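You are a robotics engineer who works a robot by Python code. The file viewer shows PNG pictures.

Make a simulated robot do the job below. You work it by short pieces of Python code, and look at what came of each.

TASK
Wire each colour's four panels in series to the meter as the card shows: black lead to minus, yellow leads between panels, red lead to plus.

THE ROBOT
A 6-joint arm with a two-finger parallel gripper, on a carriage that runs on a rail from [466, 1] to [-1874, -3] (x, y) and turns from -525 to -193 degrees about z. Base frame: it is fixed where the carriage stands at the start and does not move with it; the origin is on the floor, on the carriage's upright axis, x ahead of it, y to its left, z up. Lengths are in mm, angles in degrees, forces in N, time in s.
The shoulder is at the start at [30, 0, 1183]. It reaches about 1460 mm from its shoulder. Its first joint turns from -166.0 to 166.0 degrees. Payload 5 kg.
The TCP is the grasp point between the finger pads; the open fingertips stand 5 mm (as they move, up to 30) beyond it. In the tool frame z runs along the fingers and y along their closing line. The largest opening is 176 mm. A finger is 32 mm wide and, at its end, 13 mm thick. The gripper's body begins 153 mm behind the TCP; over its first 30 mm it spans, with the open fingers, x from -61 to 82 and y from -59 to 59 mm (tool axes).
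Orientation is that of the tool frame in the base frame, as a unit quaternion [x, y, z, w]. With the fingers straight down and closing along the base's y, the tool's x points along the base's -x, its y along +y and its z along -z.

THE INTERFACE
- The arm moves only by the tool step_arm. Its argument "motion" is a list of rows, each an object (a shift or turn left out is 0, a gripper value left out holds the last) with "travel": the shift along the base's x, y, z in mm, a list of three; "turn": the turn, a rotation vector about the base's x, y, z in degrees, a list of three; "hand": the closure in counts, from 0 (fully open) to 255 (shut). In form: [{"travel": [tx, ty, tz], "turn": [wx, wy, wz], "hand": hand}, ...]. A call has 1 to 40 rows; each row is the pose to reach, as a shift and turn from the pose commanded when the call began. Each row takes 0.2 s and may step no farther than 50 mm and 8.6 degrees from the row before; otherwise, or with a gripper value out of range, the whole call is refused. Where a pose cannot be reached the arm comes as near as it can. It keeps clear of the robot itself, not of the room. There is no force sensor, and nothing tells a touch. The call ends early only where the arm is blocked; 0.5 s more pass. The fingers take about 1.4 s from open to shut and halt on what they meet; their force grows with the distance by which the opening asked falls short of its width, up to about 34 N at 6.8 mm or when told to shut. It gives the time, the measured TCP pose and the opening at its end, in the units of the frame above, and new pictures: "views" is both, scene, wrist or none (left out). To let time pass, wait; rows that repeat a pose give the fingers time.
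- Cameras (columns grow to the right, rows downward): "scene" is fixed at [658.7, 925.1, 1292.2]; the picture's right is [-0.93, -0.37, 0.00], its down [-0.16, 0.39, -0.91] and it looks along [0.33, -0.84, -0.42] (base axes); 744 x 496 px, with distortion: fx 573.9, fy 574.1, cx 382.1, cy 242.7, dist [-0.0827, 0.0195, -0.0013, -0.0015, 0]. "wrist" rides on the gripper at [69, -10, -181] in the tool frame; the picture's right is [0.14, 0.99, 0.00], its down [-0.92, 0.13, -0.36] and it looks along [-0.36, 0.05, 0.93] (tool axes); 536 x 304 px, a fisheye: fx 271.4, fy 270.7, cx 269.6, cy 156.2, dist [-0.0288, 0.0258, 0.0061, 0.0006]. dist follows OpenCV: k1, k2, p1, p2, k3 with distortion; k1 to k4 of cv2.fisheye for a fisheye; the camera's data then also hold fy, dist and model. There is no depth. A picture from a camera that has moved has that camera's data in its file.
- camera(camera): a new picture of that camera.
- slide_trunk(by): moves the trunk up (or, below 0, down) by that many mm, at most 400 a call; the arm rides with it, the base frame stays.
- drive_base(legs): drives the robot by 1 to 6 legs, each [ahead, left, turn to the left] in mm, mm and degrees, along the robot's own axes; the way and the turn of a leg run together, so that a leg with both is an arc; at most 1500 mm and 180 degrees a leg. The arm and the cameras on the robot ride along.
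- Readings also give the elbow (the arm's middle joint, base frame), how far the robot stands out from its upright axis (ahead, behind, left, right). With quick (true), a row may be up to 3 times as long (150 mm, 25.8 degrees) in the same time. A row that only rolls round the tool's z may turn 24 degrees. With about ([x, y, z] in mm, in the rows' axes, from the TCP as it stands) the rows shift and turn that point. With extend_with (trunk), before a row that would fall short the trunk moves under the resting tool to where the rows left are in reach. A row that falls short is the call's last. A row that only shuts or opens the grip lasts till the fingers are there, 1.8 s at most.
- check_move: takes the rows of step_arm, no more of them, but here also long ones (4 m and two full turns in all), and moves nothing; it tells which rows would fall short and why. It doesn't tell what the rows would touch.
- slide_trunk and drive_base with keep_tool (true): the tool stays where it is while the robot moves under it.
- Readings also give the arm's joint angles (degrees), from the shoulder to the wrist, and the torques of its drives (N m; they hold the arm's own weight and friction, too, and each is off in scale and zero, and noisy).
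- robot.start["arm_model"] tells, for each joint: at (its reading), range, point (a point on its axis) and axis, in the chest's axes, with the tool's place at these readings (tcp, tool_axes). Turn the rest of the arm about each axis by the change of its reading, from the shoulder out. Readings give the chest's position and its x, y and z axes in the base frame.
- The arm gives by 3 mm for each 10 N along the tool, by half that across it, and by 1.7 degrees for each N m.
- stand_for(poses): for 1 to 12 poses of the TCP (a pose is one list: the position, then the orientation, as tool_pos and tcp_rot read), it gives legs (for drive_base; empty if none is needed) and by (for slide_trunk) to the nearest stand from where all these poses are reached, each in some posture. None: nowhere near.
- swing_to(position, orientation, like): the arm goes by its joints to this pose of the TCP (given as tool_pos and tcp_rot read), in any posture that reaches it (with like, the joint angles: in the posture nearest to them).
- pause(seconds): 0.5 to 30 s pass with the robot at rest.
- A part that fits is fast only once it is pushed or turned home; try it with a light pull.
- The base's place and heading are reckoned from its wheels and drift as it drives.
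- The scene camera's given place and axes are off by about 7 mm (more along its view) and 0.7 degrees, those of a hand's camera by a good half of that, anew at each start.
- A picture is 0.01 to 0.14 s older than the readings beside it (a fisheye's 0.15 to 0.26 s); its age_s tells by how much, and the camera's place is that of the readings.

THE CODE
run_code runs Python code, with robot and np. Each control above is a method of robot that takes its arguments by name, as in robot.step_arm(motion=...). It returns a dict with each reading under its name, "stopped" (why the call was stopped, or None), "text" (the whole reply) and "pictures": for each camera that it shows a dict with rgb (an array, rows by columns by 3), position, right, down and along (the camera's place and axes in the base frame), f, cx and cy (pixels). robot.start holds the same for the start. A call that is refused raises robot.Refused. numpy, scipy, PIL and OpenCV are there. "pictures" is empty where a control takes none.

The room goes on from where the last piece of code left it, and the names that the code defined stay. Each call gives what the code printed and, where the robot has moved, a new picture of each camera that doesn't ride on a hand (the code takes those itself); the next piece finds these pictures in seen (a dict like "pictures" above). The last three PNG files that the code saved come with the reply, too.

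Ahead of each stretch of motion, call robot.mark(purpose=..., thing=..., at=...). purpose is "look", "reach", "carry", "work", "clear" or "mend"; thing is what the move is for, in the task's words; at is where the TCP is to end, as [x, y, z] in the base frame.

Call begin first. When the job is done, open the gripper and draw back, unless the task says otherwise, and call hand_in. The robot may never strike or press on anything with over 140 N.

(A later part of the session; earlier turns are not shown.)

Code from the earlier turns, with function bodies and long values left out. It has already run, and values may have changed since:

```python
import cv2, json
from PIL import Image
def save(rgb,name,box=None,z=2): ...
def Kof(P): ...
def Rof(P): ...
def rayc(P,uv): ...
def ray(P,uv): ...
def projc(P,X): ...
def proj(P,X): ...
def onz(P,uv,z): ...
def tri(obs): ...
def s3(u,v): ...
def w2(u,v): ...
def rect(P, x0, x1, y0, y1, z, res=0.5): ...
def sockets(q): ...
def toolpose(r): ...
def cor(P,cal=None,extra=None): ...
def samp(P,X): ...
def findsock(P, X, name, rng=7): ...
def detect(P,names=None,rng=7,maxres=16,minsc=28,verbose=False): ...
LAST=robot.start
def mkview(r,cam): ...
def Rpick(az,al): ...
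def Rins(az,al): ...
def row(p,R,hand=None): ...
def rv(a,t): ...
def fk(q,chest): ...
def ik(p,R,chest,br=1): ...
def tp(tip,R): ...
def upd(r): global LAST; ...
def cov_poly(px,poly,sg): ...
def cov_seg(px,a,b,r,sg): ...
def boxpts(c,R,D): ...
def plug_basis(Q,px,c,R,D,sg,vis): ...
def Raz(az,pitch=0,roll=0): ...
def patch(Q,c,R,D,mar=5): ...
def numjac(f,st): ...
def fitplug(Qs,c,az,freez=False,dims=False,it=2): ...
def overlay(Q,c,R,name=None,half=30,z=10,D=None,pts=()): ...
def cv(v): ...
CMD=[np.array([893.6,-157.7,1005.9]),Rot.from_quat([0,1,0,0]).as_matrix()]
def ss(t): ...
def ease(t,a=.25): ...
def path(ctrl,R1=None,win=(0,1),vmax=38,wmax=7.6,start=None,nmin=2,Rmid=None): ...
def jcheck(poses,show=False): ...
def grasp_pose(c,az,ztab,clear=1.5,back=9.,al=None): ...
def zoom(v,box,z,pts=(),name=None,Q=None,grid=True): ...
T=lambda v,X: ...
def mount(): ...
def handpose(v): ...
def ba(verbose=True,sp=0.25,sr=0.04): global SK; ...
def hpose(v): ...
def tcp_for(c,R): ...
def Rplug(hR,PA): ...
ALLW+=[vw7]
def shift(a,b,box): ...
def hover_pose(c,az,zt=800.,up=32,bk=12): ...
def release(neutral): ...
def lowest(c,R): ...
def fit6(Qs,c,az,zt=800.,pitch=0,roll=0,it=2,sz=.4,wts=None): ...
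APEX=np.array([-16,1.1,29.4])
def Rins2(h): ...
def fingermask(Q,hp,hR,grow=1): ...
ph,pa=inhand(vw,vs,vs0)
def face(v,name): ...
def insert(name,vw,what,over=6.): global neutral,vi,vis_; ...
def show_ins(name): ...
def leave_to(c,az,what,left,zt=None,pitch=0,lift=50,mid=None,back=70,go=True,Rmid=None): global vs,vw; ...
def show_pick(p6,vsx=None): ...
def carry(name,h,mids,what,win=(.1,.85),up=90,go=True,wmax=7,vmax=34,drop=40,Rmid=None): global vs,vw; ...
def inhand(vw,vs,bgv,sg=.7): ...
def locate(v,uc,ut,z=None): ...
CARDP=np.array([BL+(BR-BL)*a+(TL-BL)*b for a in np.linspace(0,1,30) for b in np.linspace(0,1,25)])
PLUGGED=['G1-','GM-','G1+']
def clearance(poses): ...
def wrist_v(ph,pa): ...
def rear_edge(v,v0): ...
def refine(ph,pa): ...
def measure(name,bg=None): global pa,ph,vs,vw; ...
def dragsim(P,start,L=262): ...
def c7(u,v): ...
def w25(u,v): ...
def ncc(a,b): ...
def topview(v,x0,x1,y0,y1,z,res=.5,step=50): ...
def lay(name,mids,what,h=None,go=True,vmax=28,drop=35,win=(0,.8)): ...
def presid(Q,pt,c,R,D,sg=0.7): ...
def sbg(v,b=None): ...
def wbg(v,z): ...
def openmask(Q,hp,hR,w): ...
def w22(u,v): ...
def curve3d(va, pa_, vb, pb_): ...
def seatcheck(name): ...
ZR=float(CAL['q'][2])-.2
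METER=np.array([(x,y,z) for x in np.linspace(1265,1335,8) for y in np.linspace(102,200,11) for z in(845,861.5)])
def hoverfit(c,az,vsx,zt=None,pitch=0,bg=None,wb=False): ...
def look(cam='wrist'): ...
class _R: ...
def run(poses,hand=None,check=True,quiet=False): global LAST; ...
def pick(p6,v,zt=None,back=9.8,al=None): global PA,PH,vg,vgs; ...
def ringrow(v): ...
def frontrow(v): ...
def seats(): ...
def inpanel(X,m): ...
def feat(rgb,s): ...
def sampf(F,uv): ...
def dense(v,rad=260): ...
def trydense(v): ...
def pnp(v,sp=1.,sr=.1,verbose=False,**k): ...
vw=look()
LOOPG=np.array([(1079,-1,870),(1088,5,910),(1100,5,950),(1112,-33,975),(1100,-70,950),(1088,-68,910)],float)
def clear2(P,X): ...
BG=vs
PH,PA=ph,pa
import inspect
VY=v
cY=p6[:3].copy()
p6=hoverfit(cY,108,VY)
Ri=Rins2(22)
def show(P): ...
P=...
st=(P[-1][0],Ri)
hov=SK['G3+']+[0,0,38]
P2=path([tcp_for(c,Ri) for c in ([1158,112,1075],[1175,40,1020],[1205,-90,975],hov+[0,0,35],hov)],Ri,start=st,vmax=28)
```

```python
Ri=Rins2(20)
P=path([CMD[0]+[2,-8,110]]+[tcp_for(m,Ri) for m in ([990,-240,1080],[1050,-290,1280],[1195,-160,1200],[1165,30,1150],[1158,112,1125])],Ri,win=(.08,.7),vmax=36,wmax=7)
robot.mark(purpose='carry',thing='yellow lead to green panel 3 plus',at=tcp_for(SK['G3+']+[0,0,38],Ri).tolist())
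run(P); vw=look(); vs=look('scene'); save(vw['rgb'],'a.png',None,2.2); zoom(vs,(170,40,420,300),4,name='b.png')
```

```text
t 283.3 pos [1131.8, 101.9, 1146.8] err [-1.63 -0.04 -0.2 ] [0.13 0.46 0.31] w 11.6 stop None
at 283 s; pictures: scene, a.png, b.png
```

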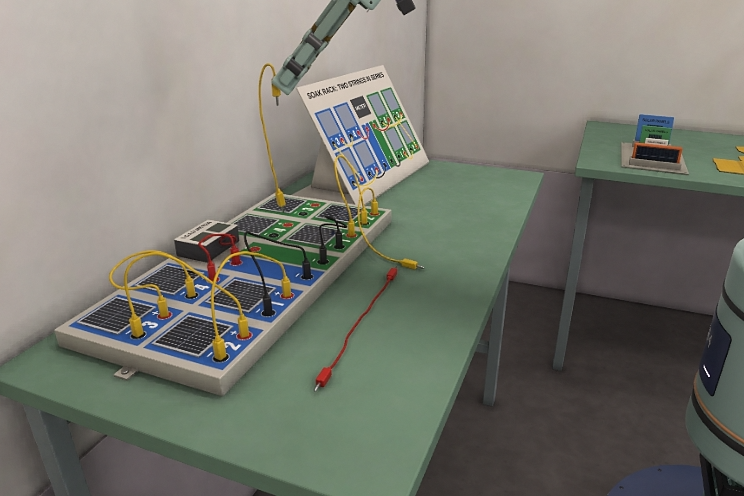

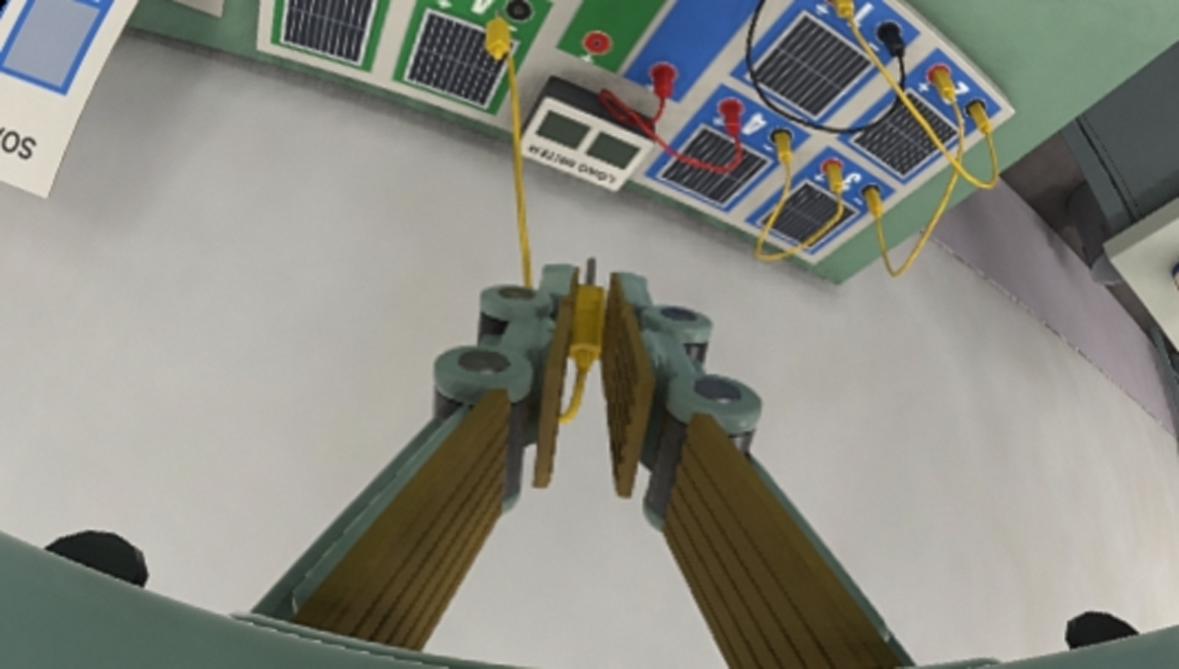

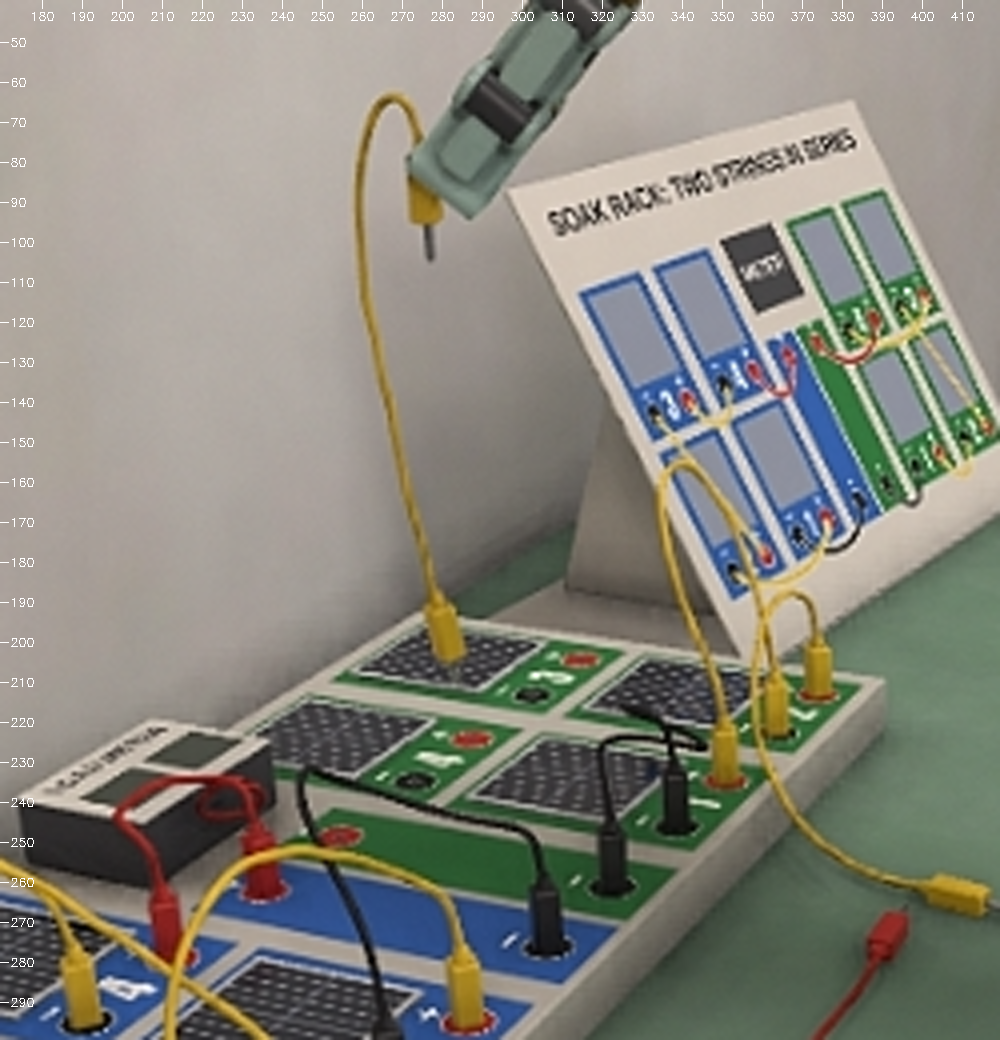

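```python
import time
def yblob(v,box):
    im=v['rgb'][box[1]:box[3],box[0]:box[2]].astype(float); m=((im[...,0]>120)&(im[...,0]-im[...,2]>70)&(im[...,1]-im[...,2]>50)).astype(np.uint8)
    m=cv2.morphologyEx(m,cv2.MORPH_OPEN,np.ones((4,4),np.uint8)); yy,xx=np.nonzero(m); return np.array([xx.mean()+box[0],yy.mean()+box[1]]),len(xx)
for k in range(4):
    vw=look(); vs=look('scene'); pnp(vw)
    a,n1=yblob(vw,(200,0,290,50)); b,n2=yblob(vs,(250,170,310,240)); print(a,b,n1,n2,tri([(cv(vw),a),(cv(vs),b)]))
save(vw['rgb'],'a.png',None,2.2); zoom(vs,(170,40,420,300),4,name='b.png')
```

```text
[262.24  28.56] [268.21 211.15] 134 126 (array([1195.59,  104.18,  901.88]), [array([ 0.2, -1.3]), array([-1. , -0.6])])
[262.21  28.52] [268.19 210.87] 135 130 (array([1195.47,  104.1 ,  902.3 ]), [array([ 0.2, -1.2]), array([-0.9, -0.5])])
[262.17  28.51] [268.19 210.87] 140 130 (array([1195.12,  102.11,  900.63]), [array([ 0. , -0.1]), array([-0.1, -0. ])])
[262.24  28.56] [268.22 210.85] 134 131 (array([1195.41,  104.14,  902.39]), [array([ 0.2, -1.2]), array([-0.9, -0.6])])
at 287 s; pictures: a.png, b.png
```

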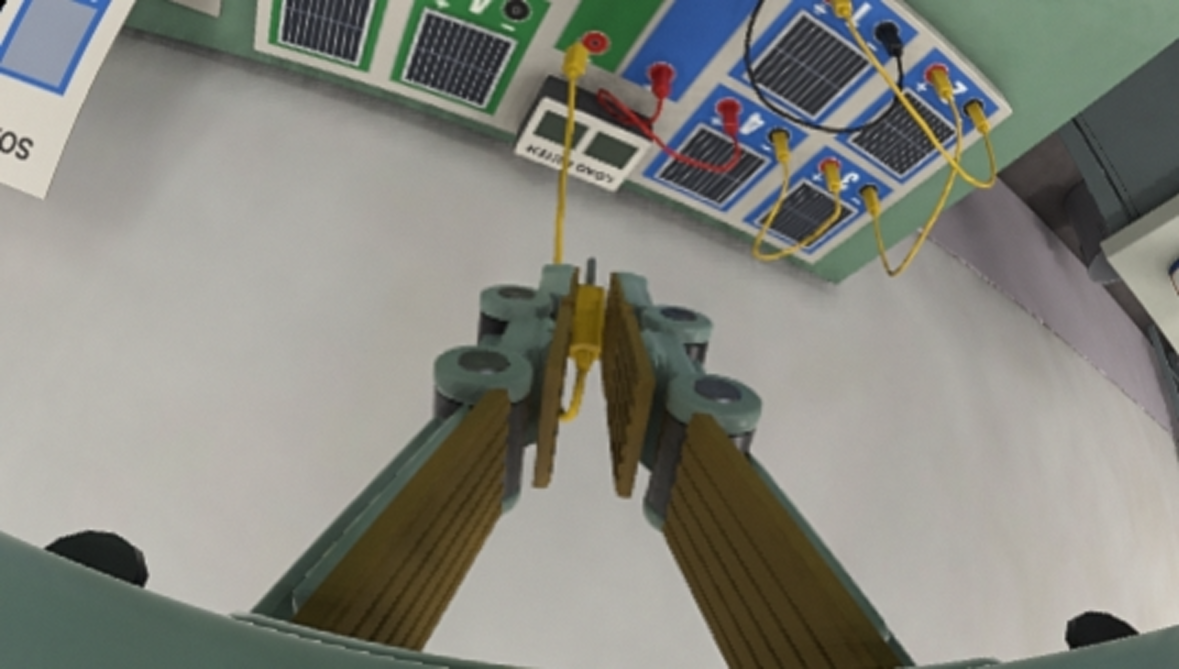

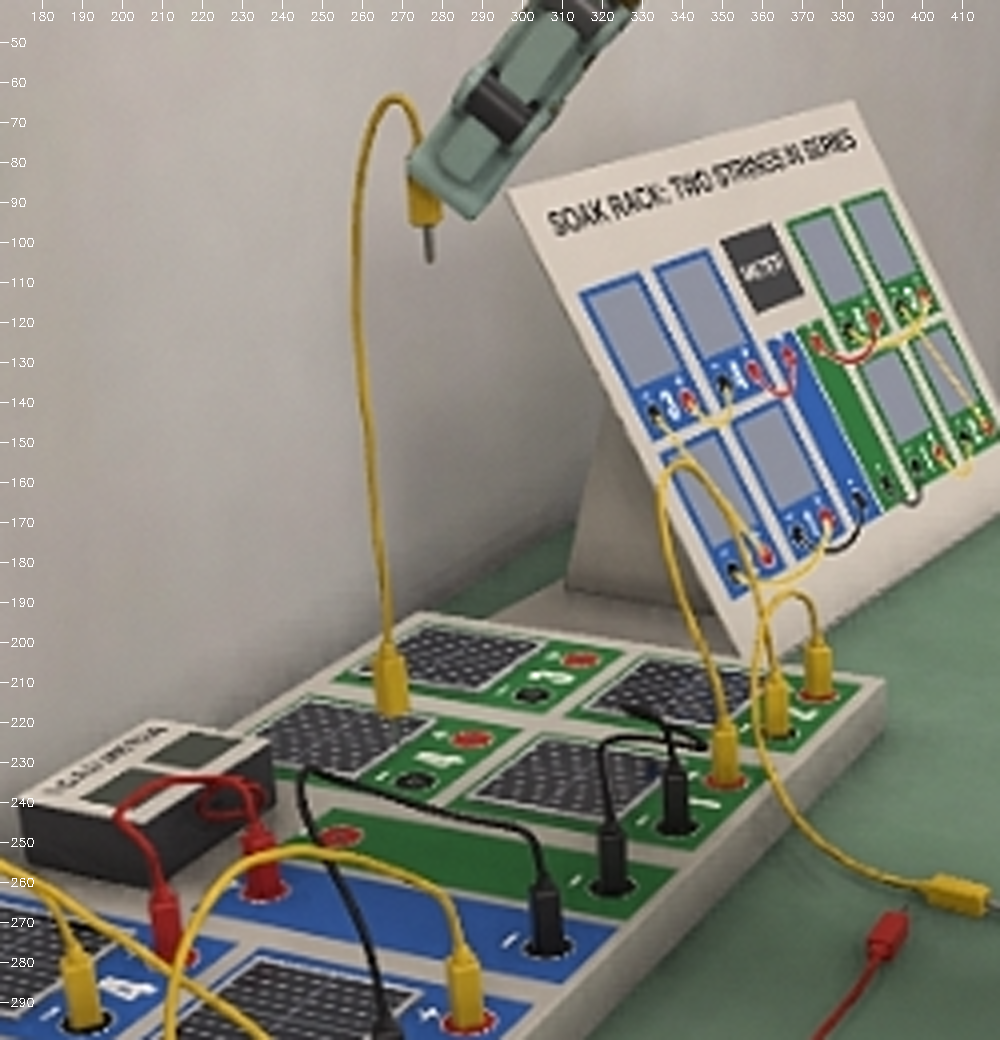

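```python
mids=[[1158,160,1085],[1158,150,1030],[1158,10,1020],[1190,-95,990]]
lay('G3+',mids,'x',go=False)
Ri=CMD[1]; hov=SK['G3+']+[0,0,38]
P=path([tcp_for(c,Ri) for c in mids+[hov+[0,0,35],hov]],Ri,vmax=28); print(clear2(P,LOOPG))
```

```text
rows 17 min [  -4.37   18.2   112.03   50.1    10.57 -137.2 ] max [ 16.59  40.89 118.36 106.19  23.52 -62.7 ] step [ 2.18  2.23  1.39 13.4   1.7  13.59]
[1158.  117. 1121.];[1158.  129. 1105.];[1158.  130. 1079.];[1160.  113. 1058.];[1162.   91. 1043.];[1165.   67. 1031.];[1168.   43. 1020.];[1172.   19. 1009.];[1177.   -5.  998.];[1182.  -29.  986.];[1188.  -51.  972.];[1195.  -72.  956.];[1202.  -90.  938.];[1209. -106.  917.];[1216. -117.  894.];[1219. -121.  874.];[1219. -121.  868.];
{'card': 17}
[181, 176, 156, 132, 107, 85, 67, 55, 44, 33, 23, 24, 36, 36, 38, 41, 40]
at 287 s; pictures: none, as the robot has not moved
```

```python
mids=[[1158,185,1085],[1158,170,1030],[1158,10,1025],[1190,-95,995]]
lay('G3+',mids,'yellow lead plug to green panel 3 plus')
zoom(vs,(200,140,400,290),5,name='b.png')
```

```text
rows 18 min [  -5.81   18.2   112.02   50.1     9.93 -137.2 ] max [ 16.59  40.89 118.3  106.19  23.52 -62.7 ] step [ 2.21  2.2   1.2  14.62  1.98 15.66]
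[1158.  118. 1122.];[1158.  134. 1110.];[1158.  146. 1087.];[1159.  134. 1064.];[1161.  112. 1049.];[1164.   89. 1038.];[1167.   64. 1028.];[1170.   40. 1018.];[1174.   16. 1008.];[1179.   -8.  997.];[1184.  -31.  985.];[1190.  -53.  972.];[1196.  -74.  956.];[1203.  -92.  938.];[1210. -106.  917.];[1216. -117.  893.];[1219. -121.  874.];[1219. -121.  868.];
{'card': 17}
t 290.7 pos [1196.1, -130.3, 887.2] err [ 1.46  0.86 -2.47] [-0.25  0.22 -0.23] w 11.6 stop None
pnp 3 [ 1.17  0.24 -0.66  0.05  0.02 -0.24] rms 0.21
dense [ 0.64  0.09 -1.39 -0.04  0.06  0.04] 7940
in-hand shift (h, axis, pitch) [-1.04 -0.22 -0.2 ] rms 5.3 npx 109
rear edge 156.0 20 axis shift -0.14
tip-sock [-2.09 -0.42  8.15] [-0.01 -0.   -1.  ] hand-cmd [-0.88  0.16 -0.59] ph [-5.65  1.1  33.  ]
at 291 s; pictures: scene, c.png, a.png, b.png
```

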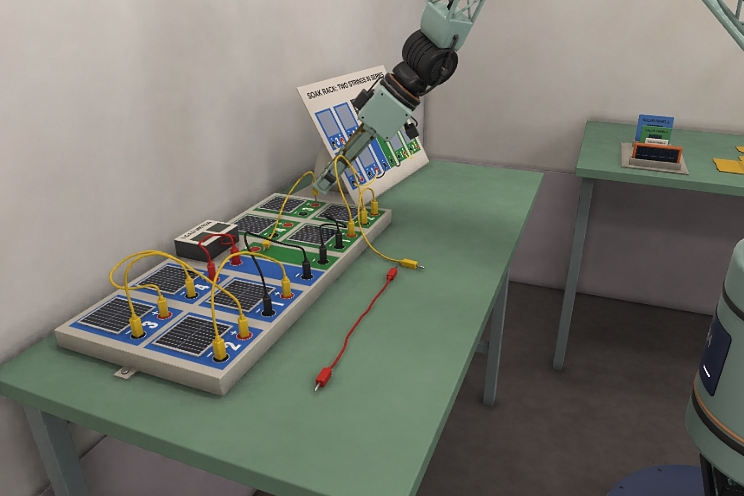

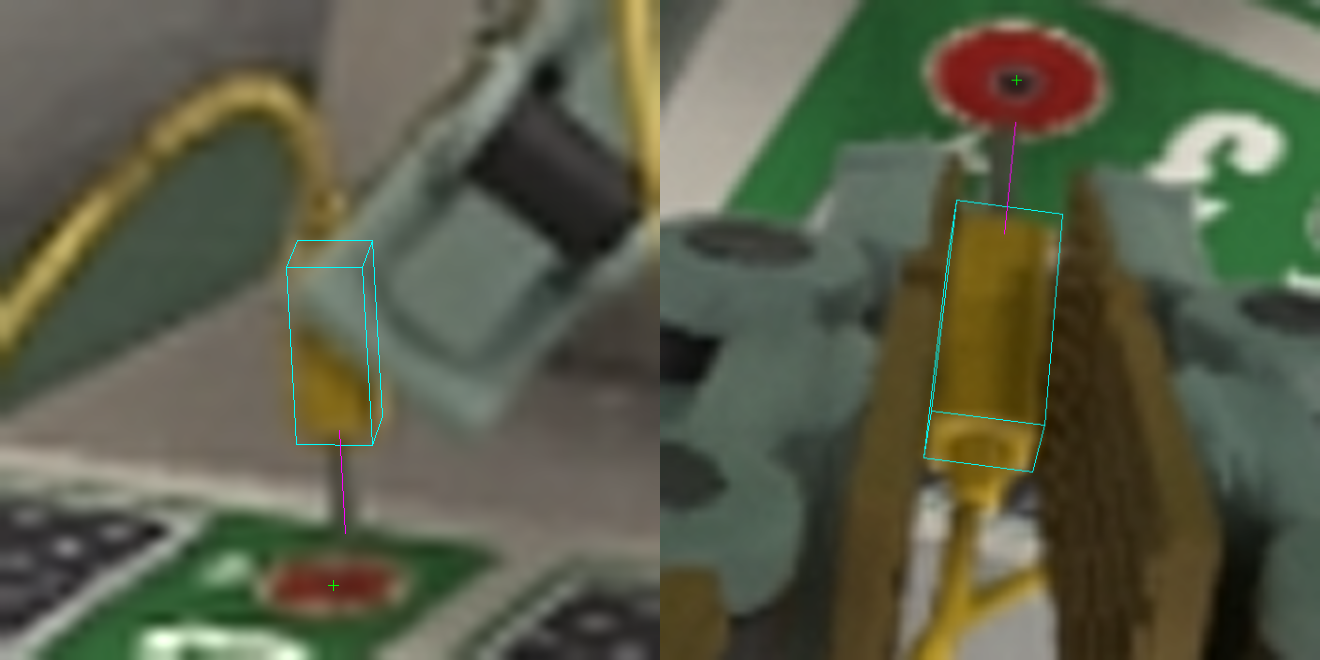

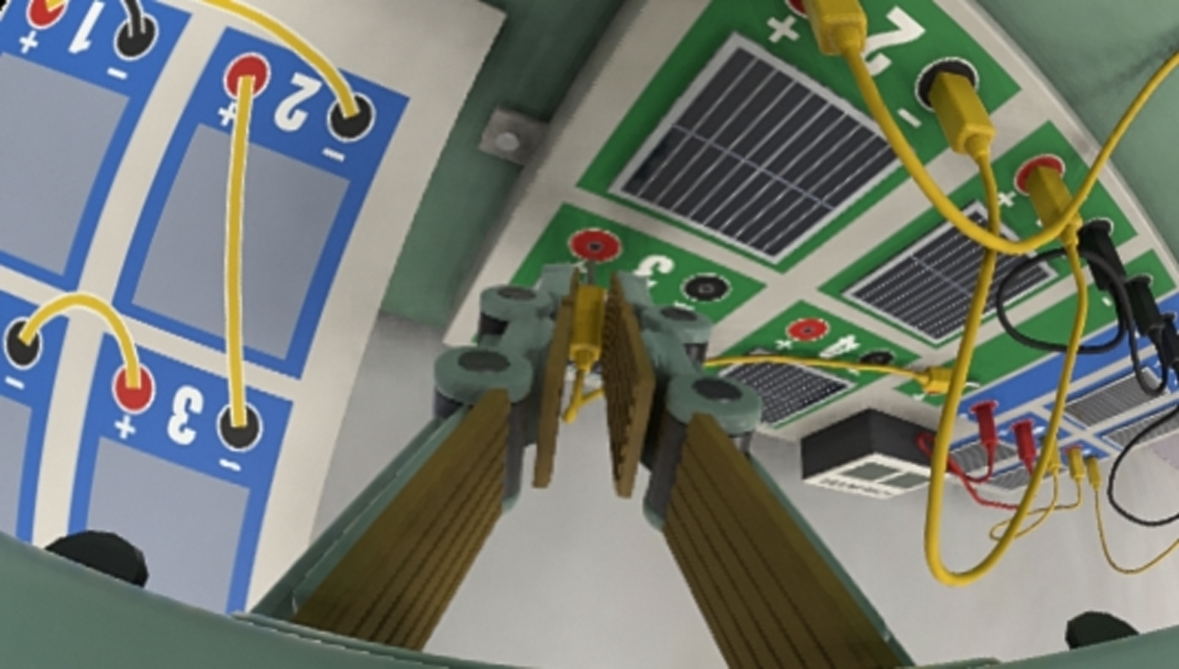

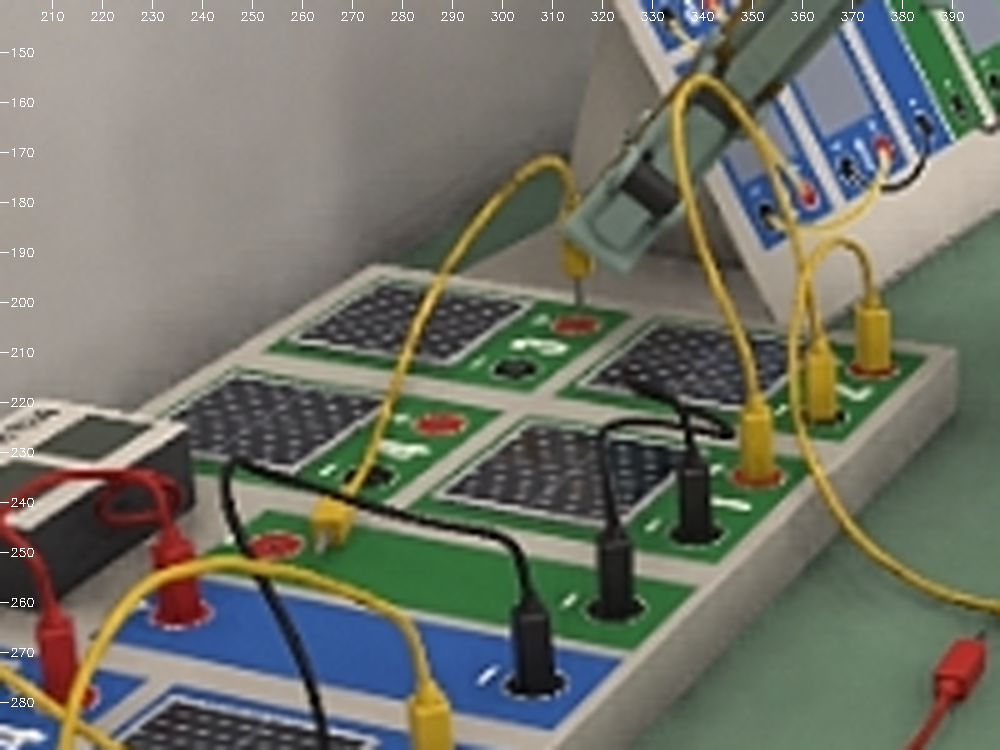

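```python
PH,PA=ph,pa; PH[1]=.75
insert('G3+',vw,'yellow lead plug into green panel 3 plus'); PLUGGED.append('G3+'); show_ins('G3+'); seatcheck('G3+')
print(rear_edge(vi,156)[0]-ringrow(vi))
VY=look('scene')
c0=onz(cv(VY),np.array([[266.,243.5]]),ZR+6); print(c0)
p6,e=fit6([sbg(VY,BG)],c0,100,zt=ZR); print(p6,e)
Image.fromarray(np.hstack([overlay(cv(VY),p6[:3],Raz(*p6[3:]),half=22,z=14),overlay(cv(vi),p6[:3],Raz(*p6[3:]),half=22,z=14)])).save('c.png')
```

```text
corr [1.96 0.74] entered: give [0.12 1.11 1.9 ]
pressed: give [-1.21  0.2   5.8 ] dT2 15.0
pulled: give [ 0.59  0.65 -1.8 ] rise 0.4 px [-0.15 -0.09] face [ 1.18  1.31 -1.24] dT2 -0.9 t 293.5
gap under the plug -0.0 mm
30.95000000000006
[1203.93  104.93  835.47]
[1200.11  113.01  837.93  114.6    -7.54   -8.26] 17.029990138692927
at 293 s; pictures: scene, b.png, c.png
```

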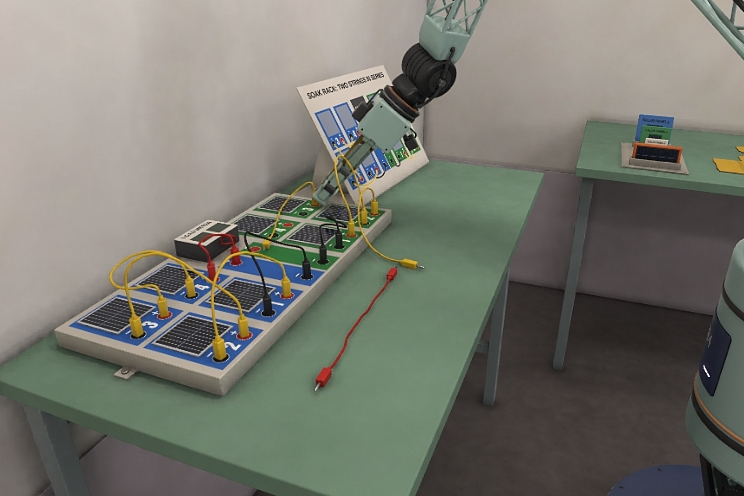

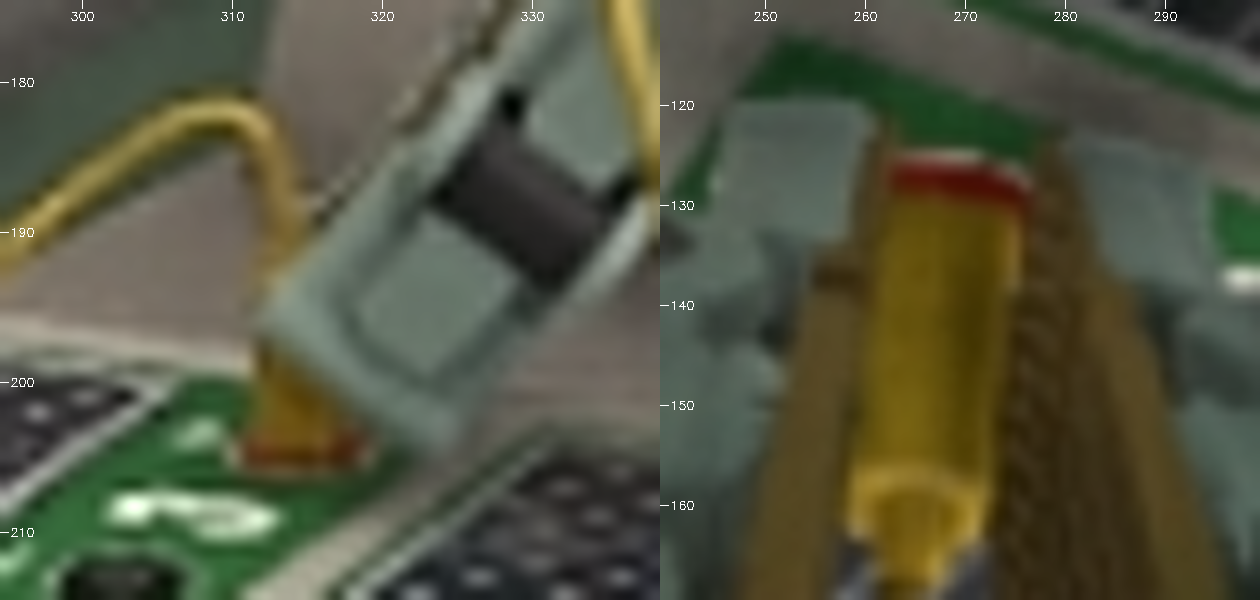

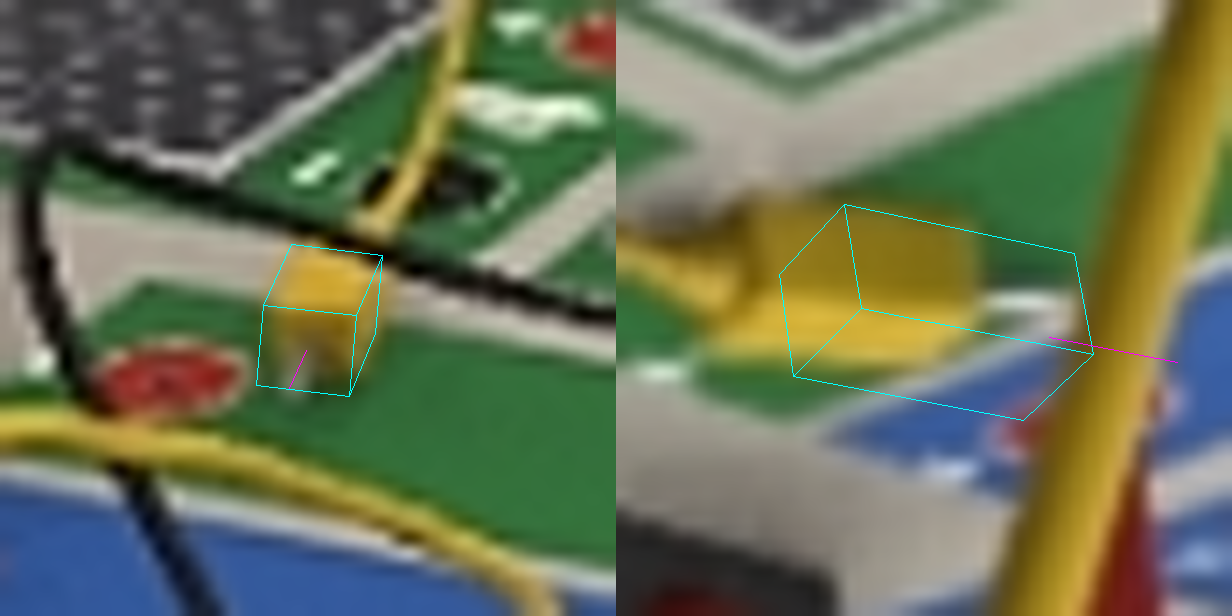

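```python
p6,e=fit6([sbg(VY,BG),wbg(vi,ZR)],[1206,100,835.8],108,zt=ZR,it=3); print(p6,e)
Image.fromarray(np.hstack([overlay(cv(VY),p6[:3],Raz(*p6[3:]),half=22,z=14),overlay(cv(vi),p6[:3],Raz(*p6[3:]),half=22,z=14)])).save('c.png')
print(CARDP.min(0),CARDP.max(0),CARDP.shape, METER.min(0),METER.max(0)); print(LAST['text'])
```

```text
[1204.94  102.94  834.94  108.83   -1.92   -0.38] 15.74839531955281
[1102.14 -616.43  807.99] [1296.96 -192.15 1064.53] (750, 3) [1265.  102.  845.] [1335.   200.   861.5]
time_s: 293.5
tool_pos: [1196.6, -129.4, 864.2]
tcp_rot: [-0.163, 0.927, 0.061, 0.333]
grip_width: 11.6
joint angles: [16.4, 42.8, 0.0, 112.0, 109.6, 23.8, -140.8]
joint torques: [0.07, -80.94, -2.45, -11.93, 1.41, 1.67, -0.8]
elbow: [764.5, -133.9, 1528.2]
joints allow a turn about the tool's z of: [310.0, -30.0]
trunk travel left (down, up): [-49.0, 301.0]
robot x, y, heading: [281.1, 1.0, -0.0]
stands out: [950.0, 2384.0, 341.0, 269.0]
chest position: [279.6, 0.5, 1082.0]
chest axes: [[1.0, 0.0001, -0.0003], [-0.0001, 1.0, 0.0], [0.0003, 0.0, 1.0]]
at 293 s; pictures: c.png
```

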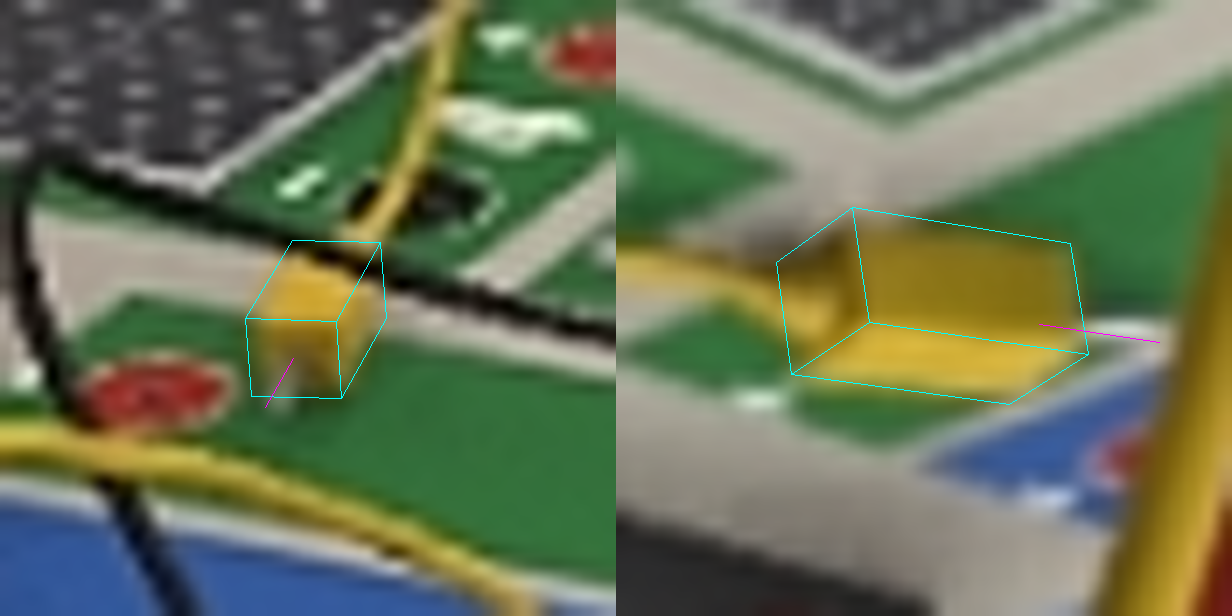

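```python
for az0,p0 in((116,0),(112,8),(118,8)):
    p6,e=fit6([sbg(VY,BG),wbg(vi,ZR)],[1205,103,836+p0*.25],az0,zt=ZR,pitch=p0,it=3); print(p6,e)
Image.fromarray(np.hstack([overlay(cv(VY),p6[:3],Raz(*p6[3:]),half=22,z=14),overlay(cv(vi),p6[:3],Raz(*p6[3:]),half=22,z=14)])).save('c.png')
def wristclear(p,R):
    S=p[None]-np.linspace(250,345,12)[:,None]*R[:,2]
    return round(float(np.linalg.norm(S[:,None]-CARDP[None],axis=2).min())), (p-333*R[:,2]).round()
for al in (50,45,42,38):
    for az in (96,100,104,108):
        R=Rpick(az,al); d=Raz(az)[:,0]; g=np.array([1205,103,ZR+1.2])-d*9.8-R@APEX; print(al,az,wristclear(g,R),clear2([(g,R)],CARDP),clear2([(g,R)],LOOPG))
zoom(VY,(330,0,490,170),6,name='b.png')
```

```text
[1204.94  102.94  834.94  108.83   -1.91   -0.42] 15.7485238756748
[1204.94  102.94  834.94  108.83   -1.92   -0.42] 15.748522196010793
[1205.08  103.26  834.82  109.34   -2.16   -0.25] 15.696905142290147
50 96 (69, array([1233., -173., 1076.])) [62] [46]
50 100 (55, array([1252., -170., 1076.])) [62] [55]
50 104 (44, array([1271., -166., 1076.])) [60] [64]
50 108 (42, array([1290., -161., 1076.])) [57] [73]
45 96 (92, array([1231., -150., 1098.])) [79] [46]
45 100 (81, array([1248., -148., 1098.])) [79] [55]
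45 104 (75, array([1266., -144., 1098.])) [78] [63]
45 108 (74, array([1283., -140., 1098.])) [75] [72]
42 96 (107, array([1229., -136., 1111.])) [89] [46]
42 100 (99, array([1246., -134., 1111.])) [90] [55]
42 104 (94, array([1262., -131., 1111.])) [89] [63]
42 108 (93, array([1278., -126., 1111.])) [87] [71]
38 96 (130, array([1227., -116., 1126.])) [104] [46]
38 100 (124, array([1242., -114., 1126.])) [106] [55]
38 104 (120, array([1257., -111., 1126.])) [105] [63]
38 108 (120, array([1272., -107., 1126.])) [104] [71]
at 293 s; pictures: c.png, b.png
```

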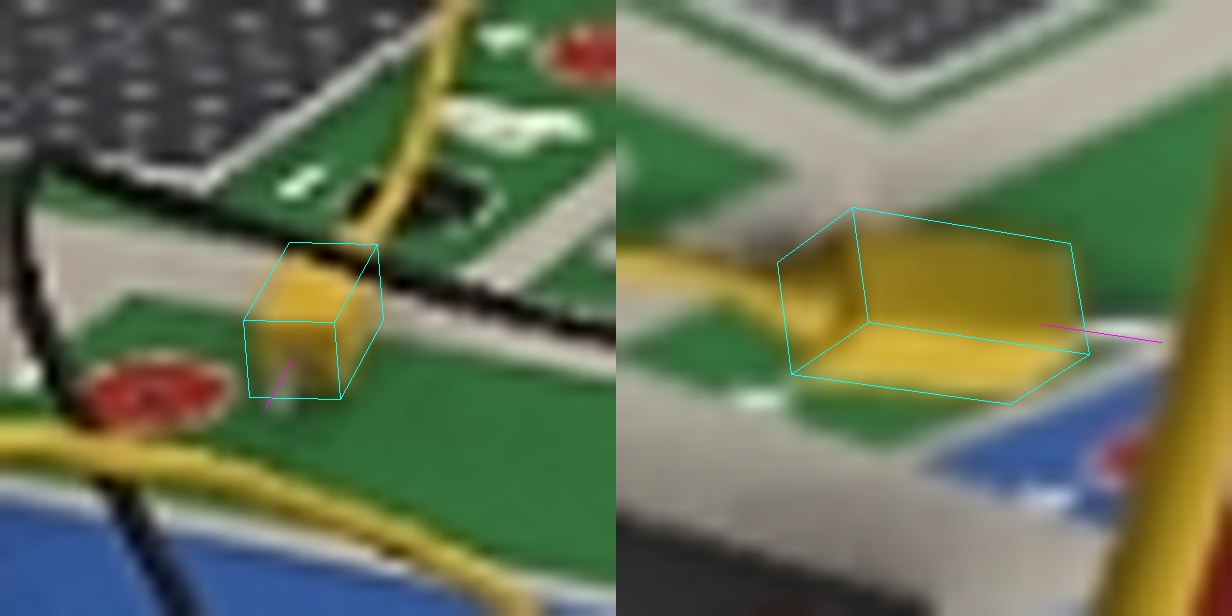

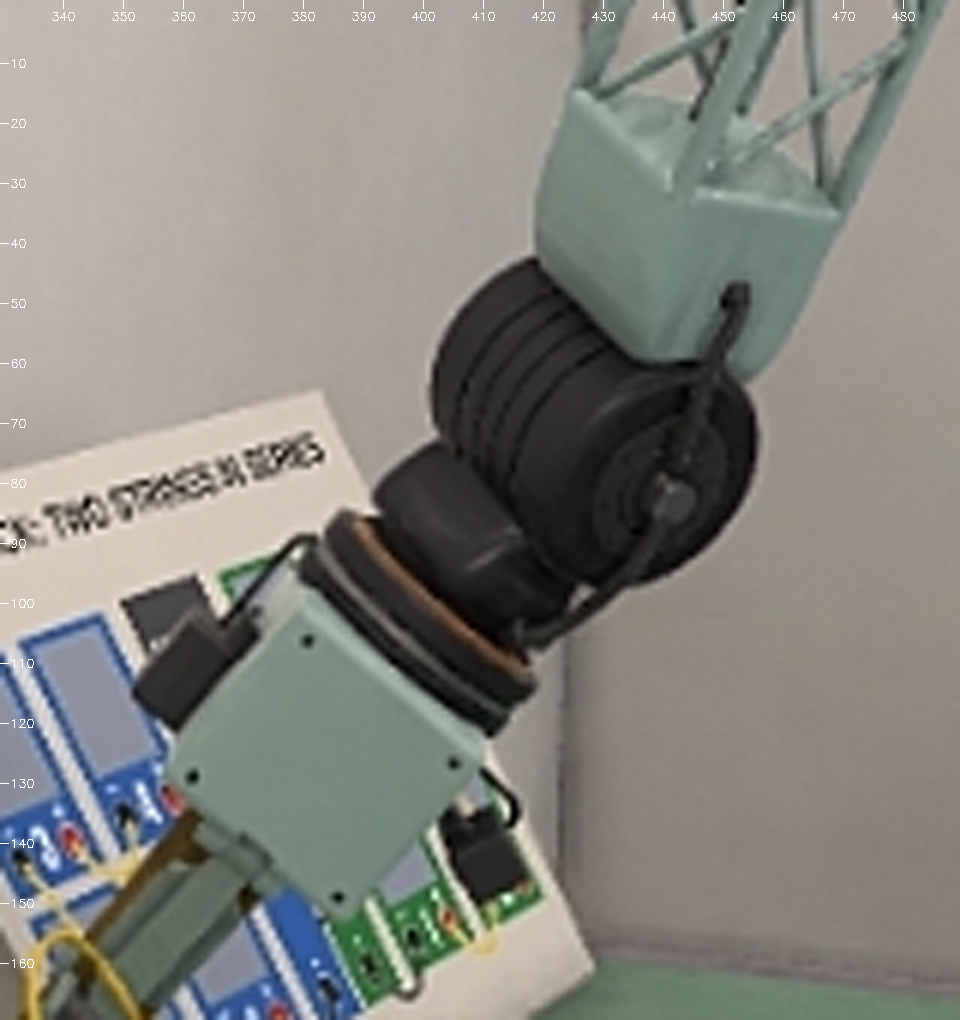

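```python
AL=44.; OPEN=214
cY=np.array([1205,103,835.5])
P=leave_to(cY,104,'x','y',zt=ZR,go=False,back=45,lift=70,mid=[1190,-20,1010]); print(); clearance(P); print(clear2(P,LOOPG)); print(clear2(P,CARDP)); print([wristclear(*q)[0] for q in P])
```

```text
rows 22 min [   8.91   35.95   70.1    25.32   20.22 -140.93] max [ 17.15  57.72 113.49 109.6   78.5   49.  ] step [ 1.01  2.46  3.24 17.48  5.23 24.14]
[1220.74 -120.41  861.04];[1210.29 -121.54  886.58];[1204.9  -115.6   910.61];[1203.61 -110.53  919.8 ];[1202.88 -105.43  925.86];[1202.41  -99.17  931.16];[1202.17  -91.67  935.79];[1202.13  -83.01  939.69];[1202.27  -73.3   942.79];[1202.56  -62.65  945.04];[1202.98  -51.21  946.39];[1203.48  -39.12  946.79];[1204.05  -26.56  946.22];[1204.64  -13.71  944.65];[1205.22   -0.76  942.04];[1205.75   12.11  938.38];[1206.2    24.7   933.65];[1206.55   36.98  927.74];[1207.32   51.28  918.42];[1209.28   71.64  895.4 ];[1210.05   81.88  869.72];[1209.79   83.79  860.67];
{'card': 14, 'meter': 30, 'G2+': 64, 'G3+': 2}
[36, 39, 35, 36, 43, 47, 48, 53, 57, 56, 51, 48, 40, 36, 40, 47, 56, 62, 65, 69, 66, 67]
[14, 20, 38, 45, 52, 59, 67, 77, 87, 98, 110, 114, 110, 106, 103, 98, 91, 83, 78, 73, 78, 78]
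[222, 244, 258, 259, 256, 252, 246, 240, 233, 226, 218, 210, 201, 191, 180, 169, 156, 142, 129, 110, 99, 94]
at 293 s; pictures: none, as the robot has not moved
```

```python
leave_to(cY,104,'other yellow plug, for green panel 4 minus','yellow lead plug in green panel 3 plus',zt=ZR,back=45,lift=70,mid=[1190,-20,1010])
p6=hoverfit(cY,112,VY,zt=ZR,bg=BG,wb=True); save(vw['rgb'],'a.png',None,2.2); zoom(vs,(200,20,420,280),4,name='c.png')
```

```text
rows 22 min [   8.91   35.95   70.1    25.32   20.22 -140.93] max [ 17.15  57.72 113.49 109.6   78.5   49.  ] step [ 1.01  2.46  3.24 17.48  5.23 24.14]
t 299.4 pos [1211.3, 75.8, 890.8] err [ 0.42  0.93 -2.14] [ 0.3  -0.09 -0.03] w 28.2 stop None
pnp 2 [-2.28  2.58  8.03 -0.09  0.01  0.09] rms 0.05
[1205.52   98.24  837.12  110.68    4.63   -5.97] 13.7 hand-cmd [-1.55  0.62 -8.36]
at 299 s; pictures: scene, b.png, a.png, c.png
```

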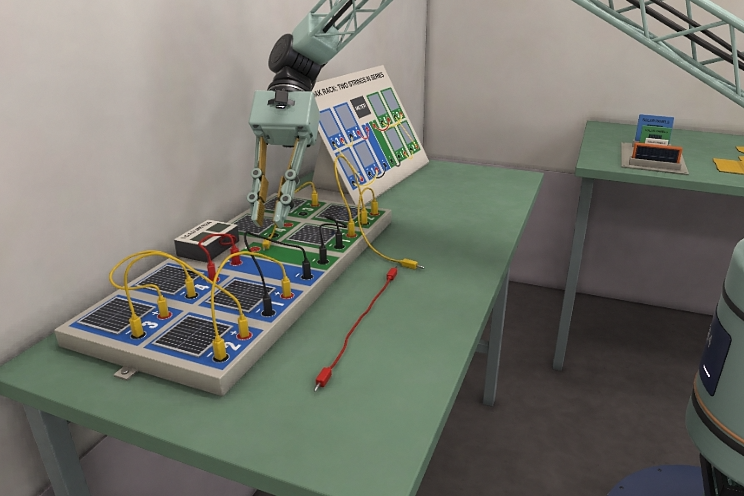

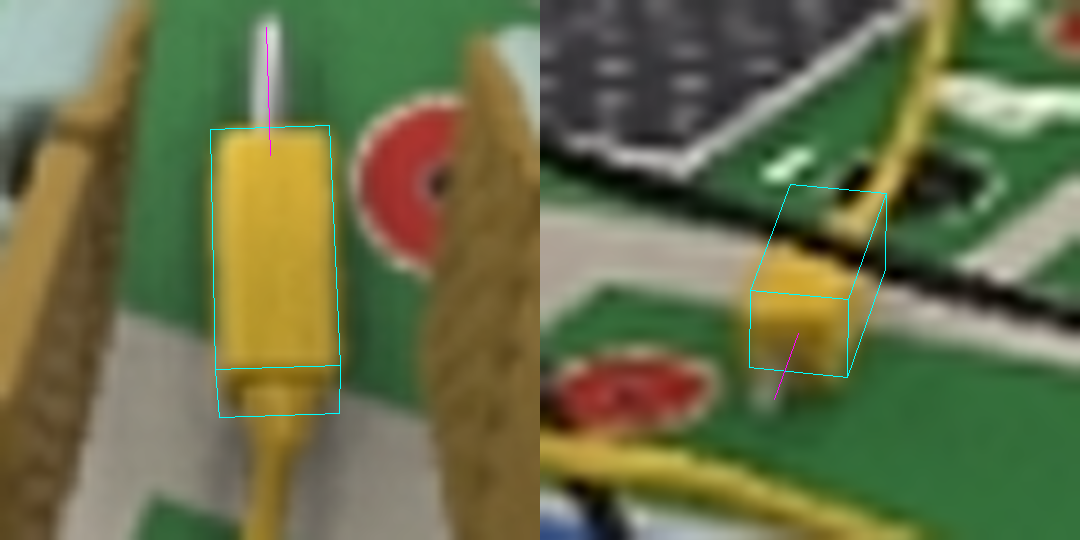

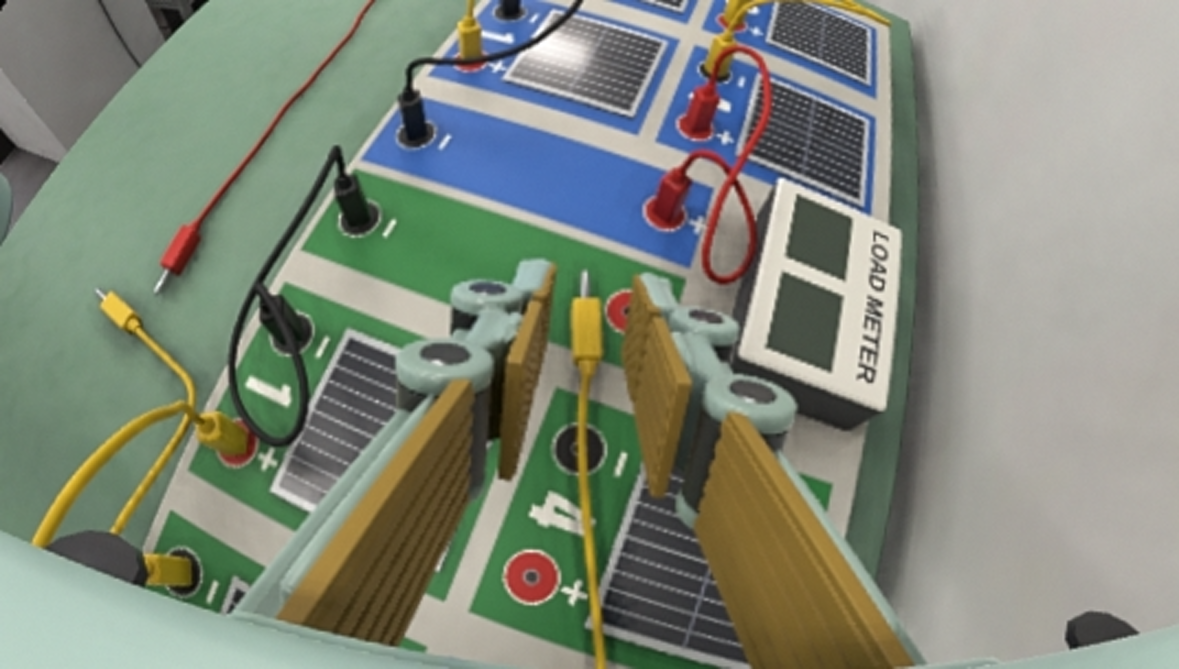

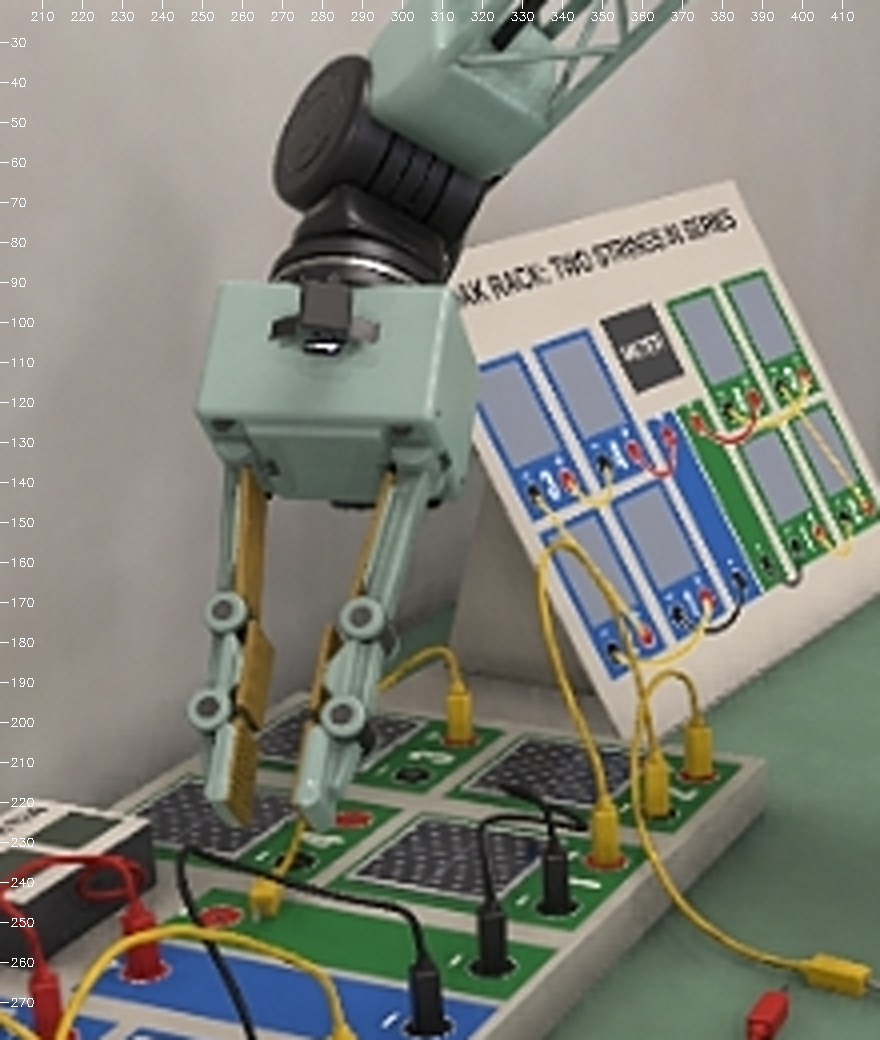

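```python
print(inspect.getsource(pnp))
vw=look(); pnp(vw,verbose=True); print(vw['obs'] if len(str(vw['obs']))<600 else len(vw['obs'])); print(hpose(vw)[0]-CMD[0])
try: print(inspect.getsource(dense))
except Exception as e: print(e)
```

```text
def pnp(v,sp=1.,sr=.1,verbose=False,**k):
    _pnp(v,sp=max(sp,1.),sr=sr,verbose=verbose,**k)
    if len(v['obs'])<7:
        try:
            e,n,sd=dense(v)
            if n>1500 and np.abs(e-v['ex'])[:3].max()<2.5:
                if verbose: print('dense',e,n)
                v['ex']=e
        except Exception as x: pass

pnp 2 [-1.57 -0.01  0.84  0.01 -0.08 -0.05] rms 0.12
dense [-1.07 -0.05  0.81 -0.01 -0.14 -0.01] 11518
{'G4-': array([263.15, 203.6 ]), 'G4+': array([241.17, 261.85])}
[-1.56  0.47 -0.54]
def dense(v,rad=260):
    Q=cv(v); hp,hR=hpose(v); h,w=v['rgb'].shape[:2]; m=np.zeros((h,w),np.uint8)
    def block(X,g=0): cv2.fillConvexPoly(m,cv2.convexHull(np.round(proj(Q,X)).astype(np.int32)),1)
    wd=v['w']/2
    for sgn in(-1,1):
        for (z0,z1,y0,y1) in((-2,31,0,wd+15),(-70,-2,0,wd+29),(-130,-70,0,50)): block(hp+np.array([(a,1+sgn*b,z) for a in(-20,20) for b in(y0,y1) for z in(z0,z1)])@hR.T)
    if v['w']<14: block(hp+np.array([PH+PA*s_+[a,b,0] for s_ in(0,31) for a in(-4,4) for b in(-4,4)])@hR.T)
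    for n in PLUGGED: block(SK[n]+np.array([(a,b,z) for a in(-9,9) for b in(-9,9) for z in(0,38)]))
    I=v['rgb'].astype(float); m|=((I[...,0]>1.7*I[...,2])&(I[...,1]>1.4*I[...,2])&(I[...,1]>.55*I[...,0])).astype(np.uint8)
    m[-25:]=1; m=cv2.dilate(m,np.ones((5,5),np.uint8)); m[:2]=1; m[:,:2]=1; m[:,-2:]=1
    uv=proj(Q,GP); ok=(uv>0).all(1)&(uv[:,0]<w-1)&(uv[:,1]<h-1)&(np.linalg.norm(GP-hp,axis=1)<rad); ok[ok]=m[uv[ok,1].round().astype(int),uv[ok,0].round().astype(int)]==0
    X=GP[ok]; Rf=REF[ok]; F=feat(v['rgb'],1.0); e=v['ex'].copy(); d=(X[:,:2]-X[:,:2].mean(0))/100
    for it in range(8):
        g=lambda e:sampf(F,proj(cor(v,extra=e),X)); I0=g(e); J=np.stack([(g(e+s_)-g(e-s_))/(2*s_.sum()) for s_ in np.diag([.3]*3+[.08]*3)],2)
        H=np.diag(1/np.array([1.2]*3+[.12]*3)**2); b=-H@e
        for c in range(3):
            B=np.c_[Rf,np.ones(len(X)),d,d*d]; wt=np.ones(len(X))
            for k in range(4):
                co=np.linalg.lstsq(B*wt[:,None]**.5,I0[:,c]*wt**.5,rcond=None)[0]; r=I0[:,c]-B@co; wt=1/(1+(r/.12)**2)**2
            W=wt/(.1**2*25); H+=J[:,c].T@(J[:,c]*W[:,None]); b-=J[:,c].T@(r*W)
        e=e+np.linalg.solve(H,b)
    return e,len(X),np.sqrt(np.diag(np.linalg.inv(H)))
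at 299 s; pictures: none, as the robot has not moved
```

```python
vs=look('scene'); ALLW[-1]=vw
p6=hoverfit(cY,110,vs,zt=ZR,bg=BG,wb=True)
```

```text
[1204.36  103.02  834.82  111.19   -0.05   -0.66] 11.1 hand-cmd [-1.56  0.47 -0.54]
at 299 s; pictures: a.png, b.png
```

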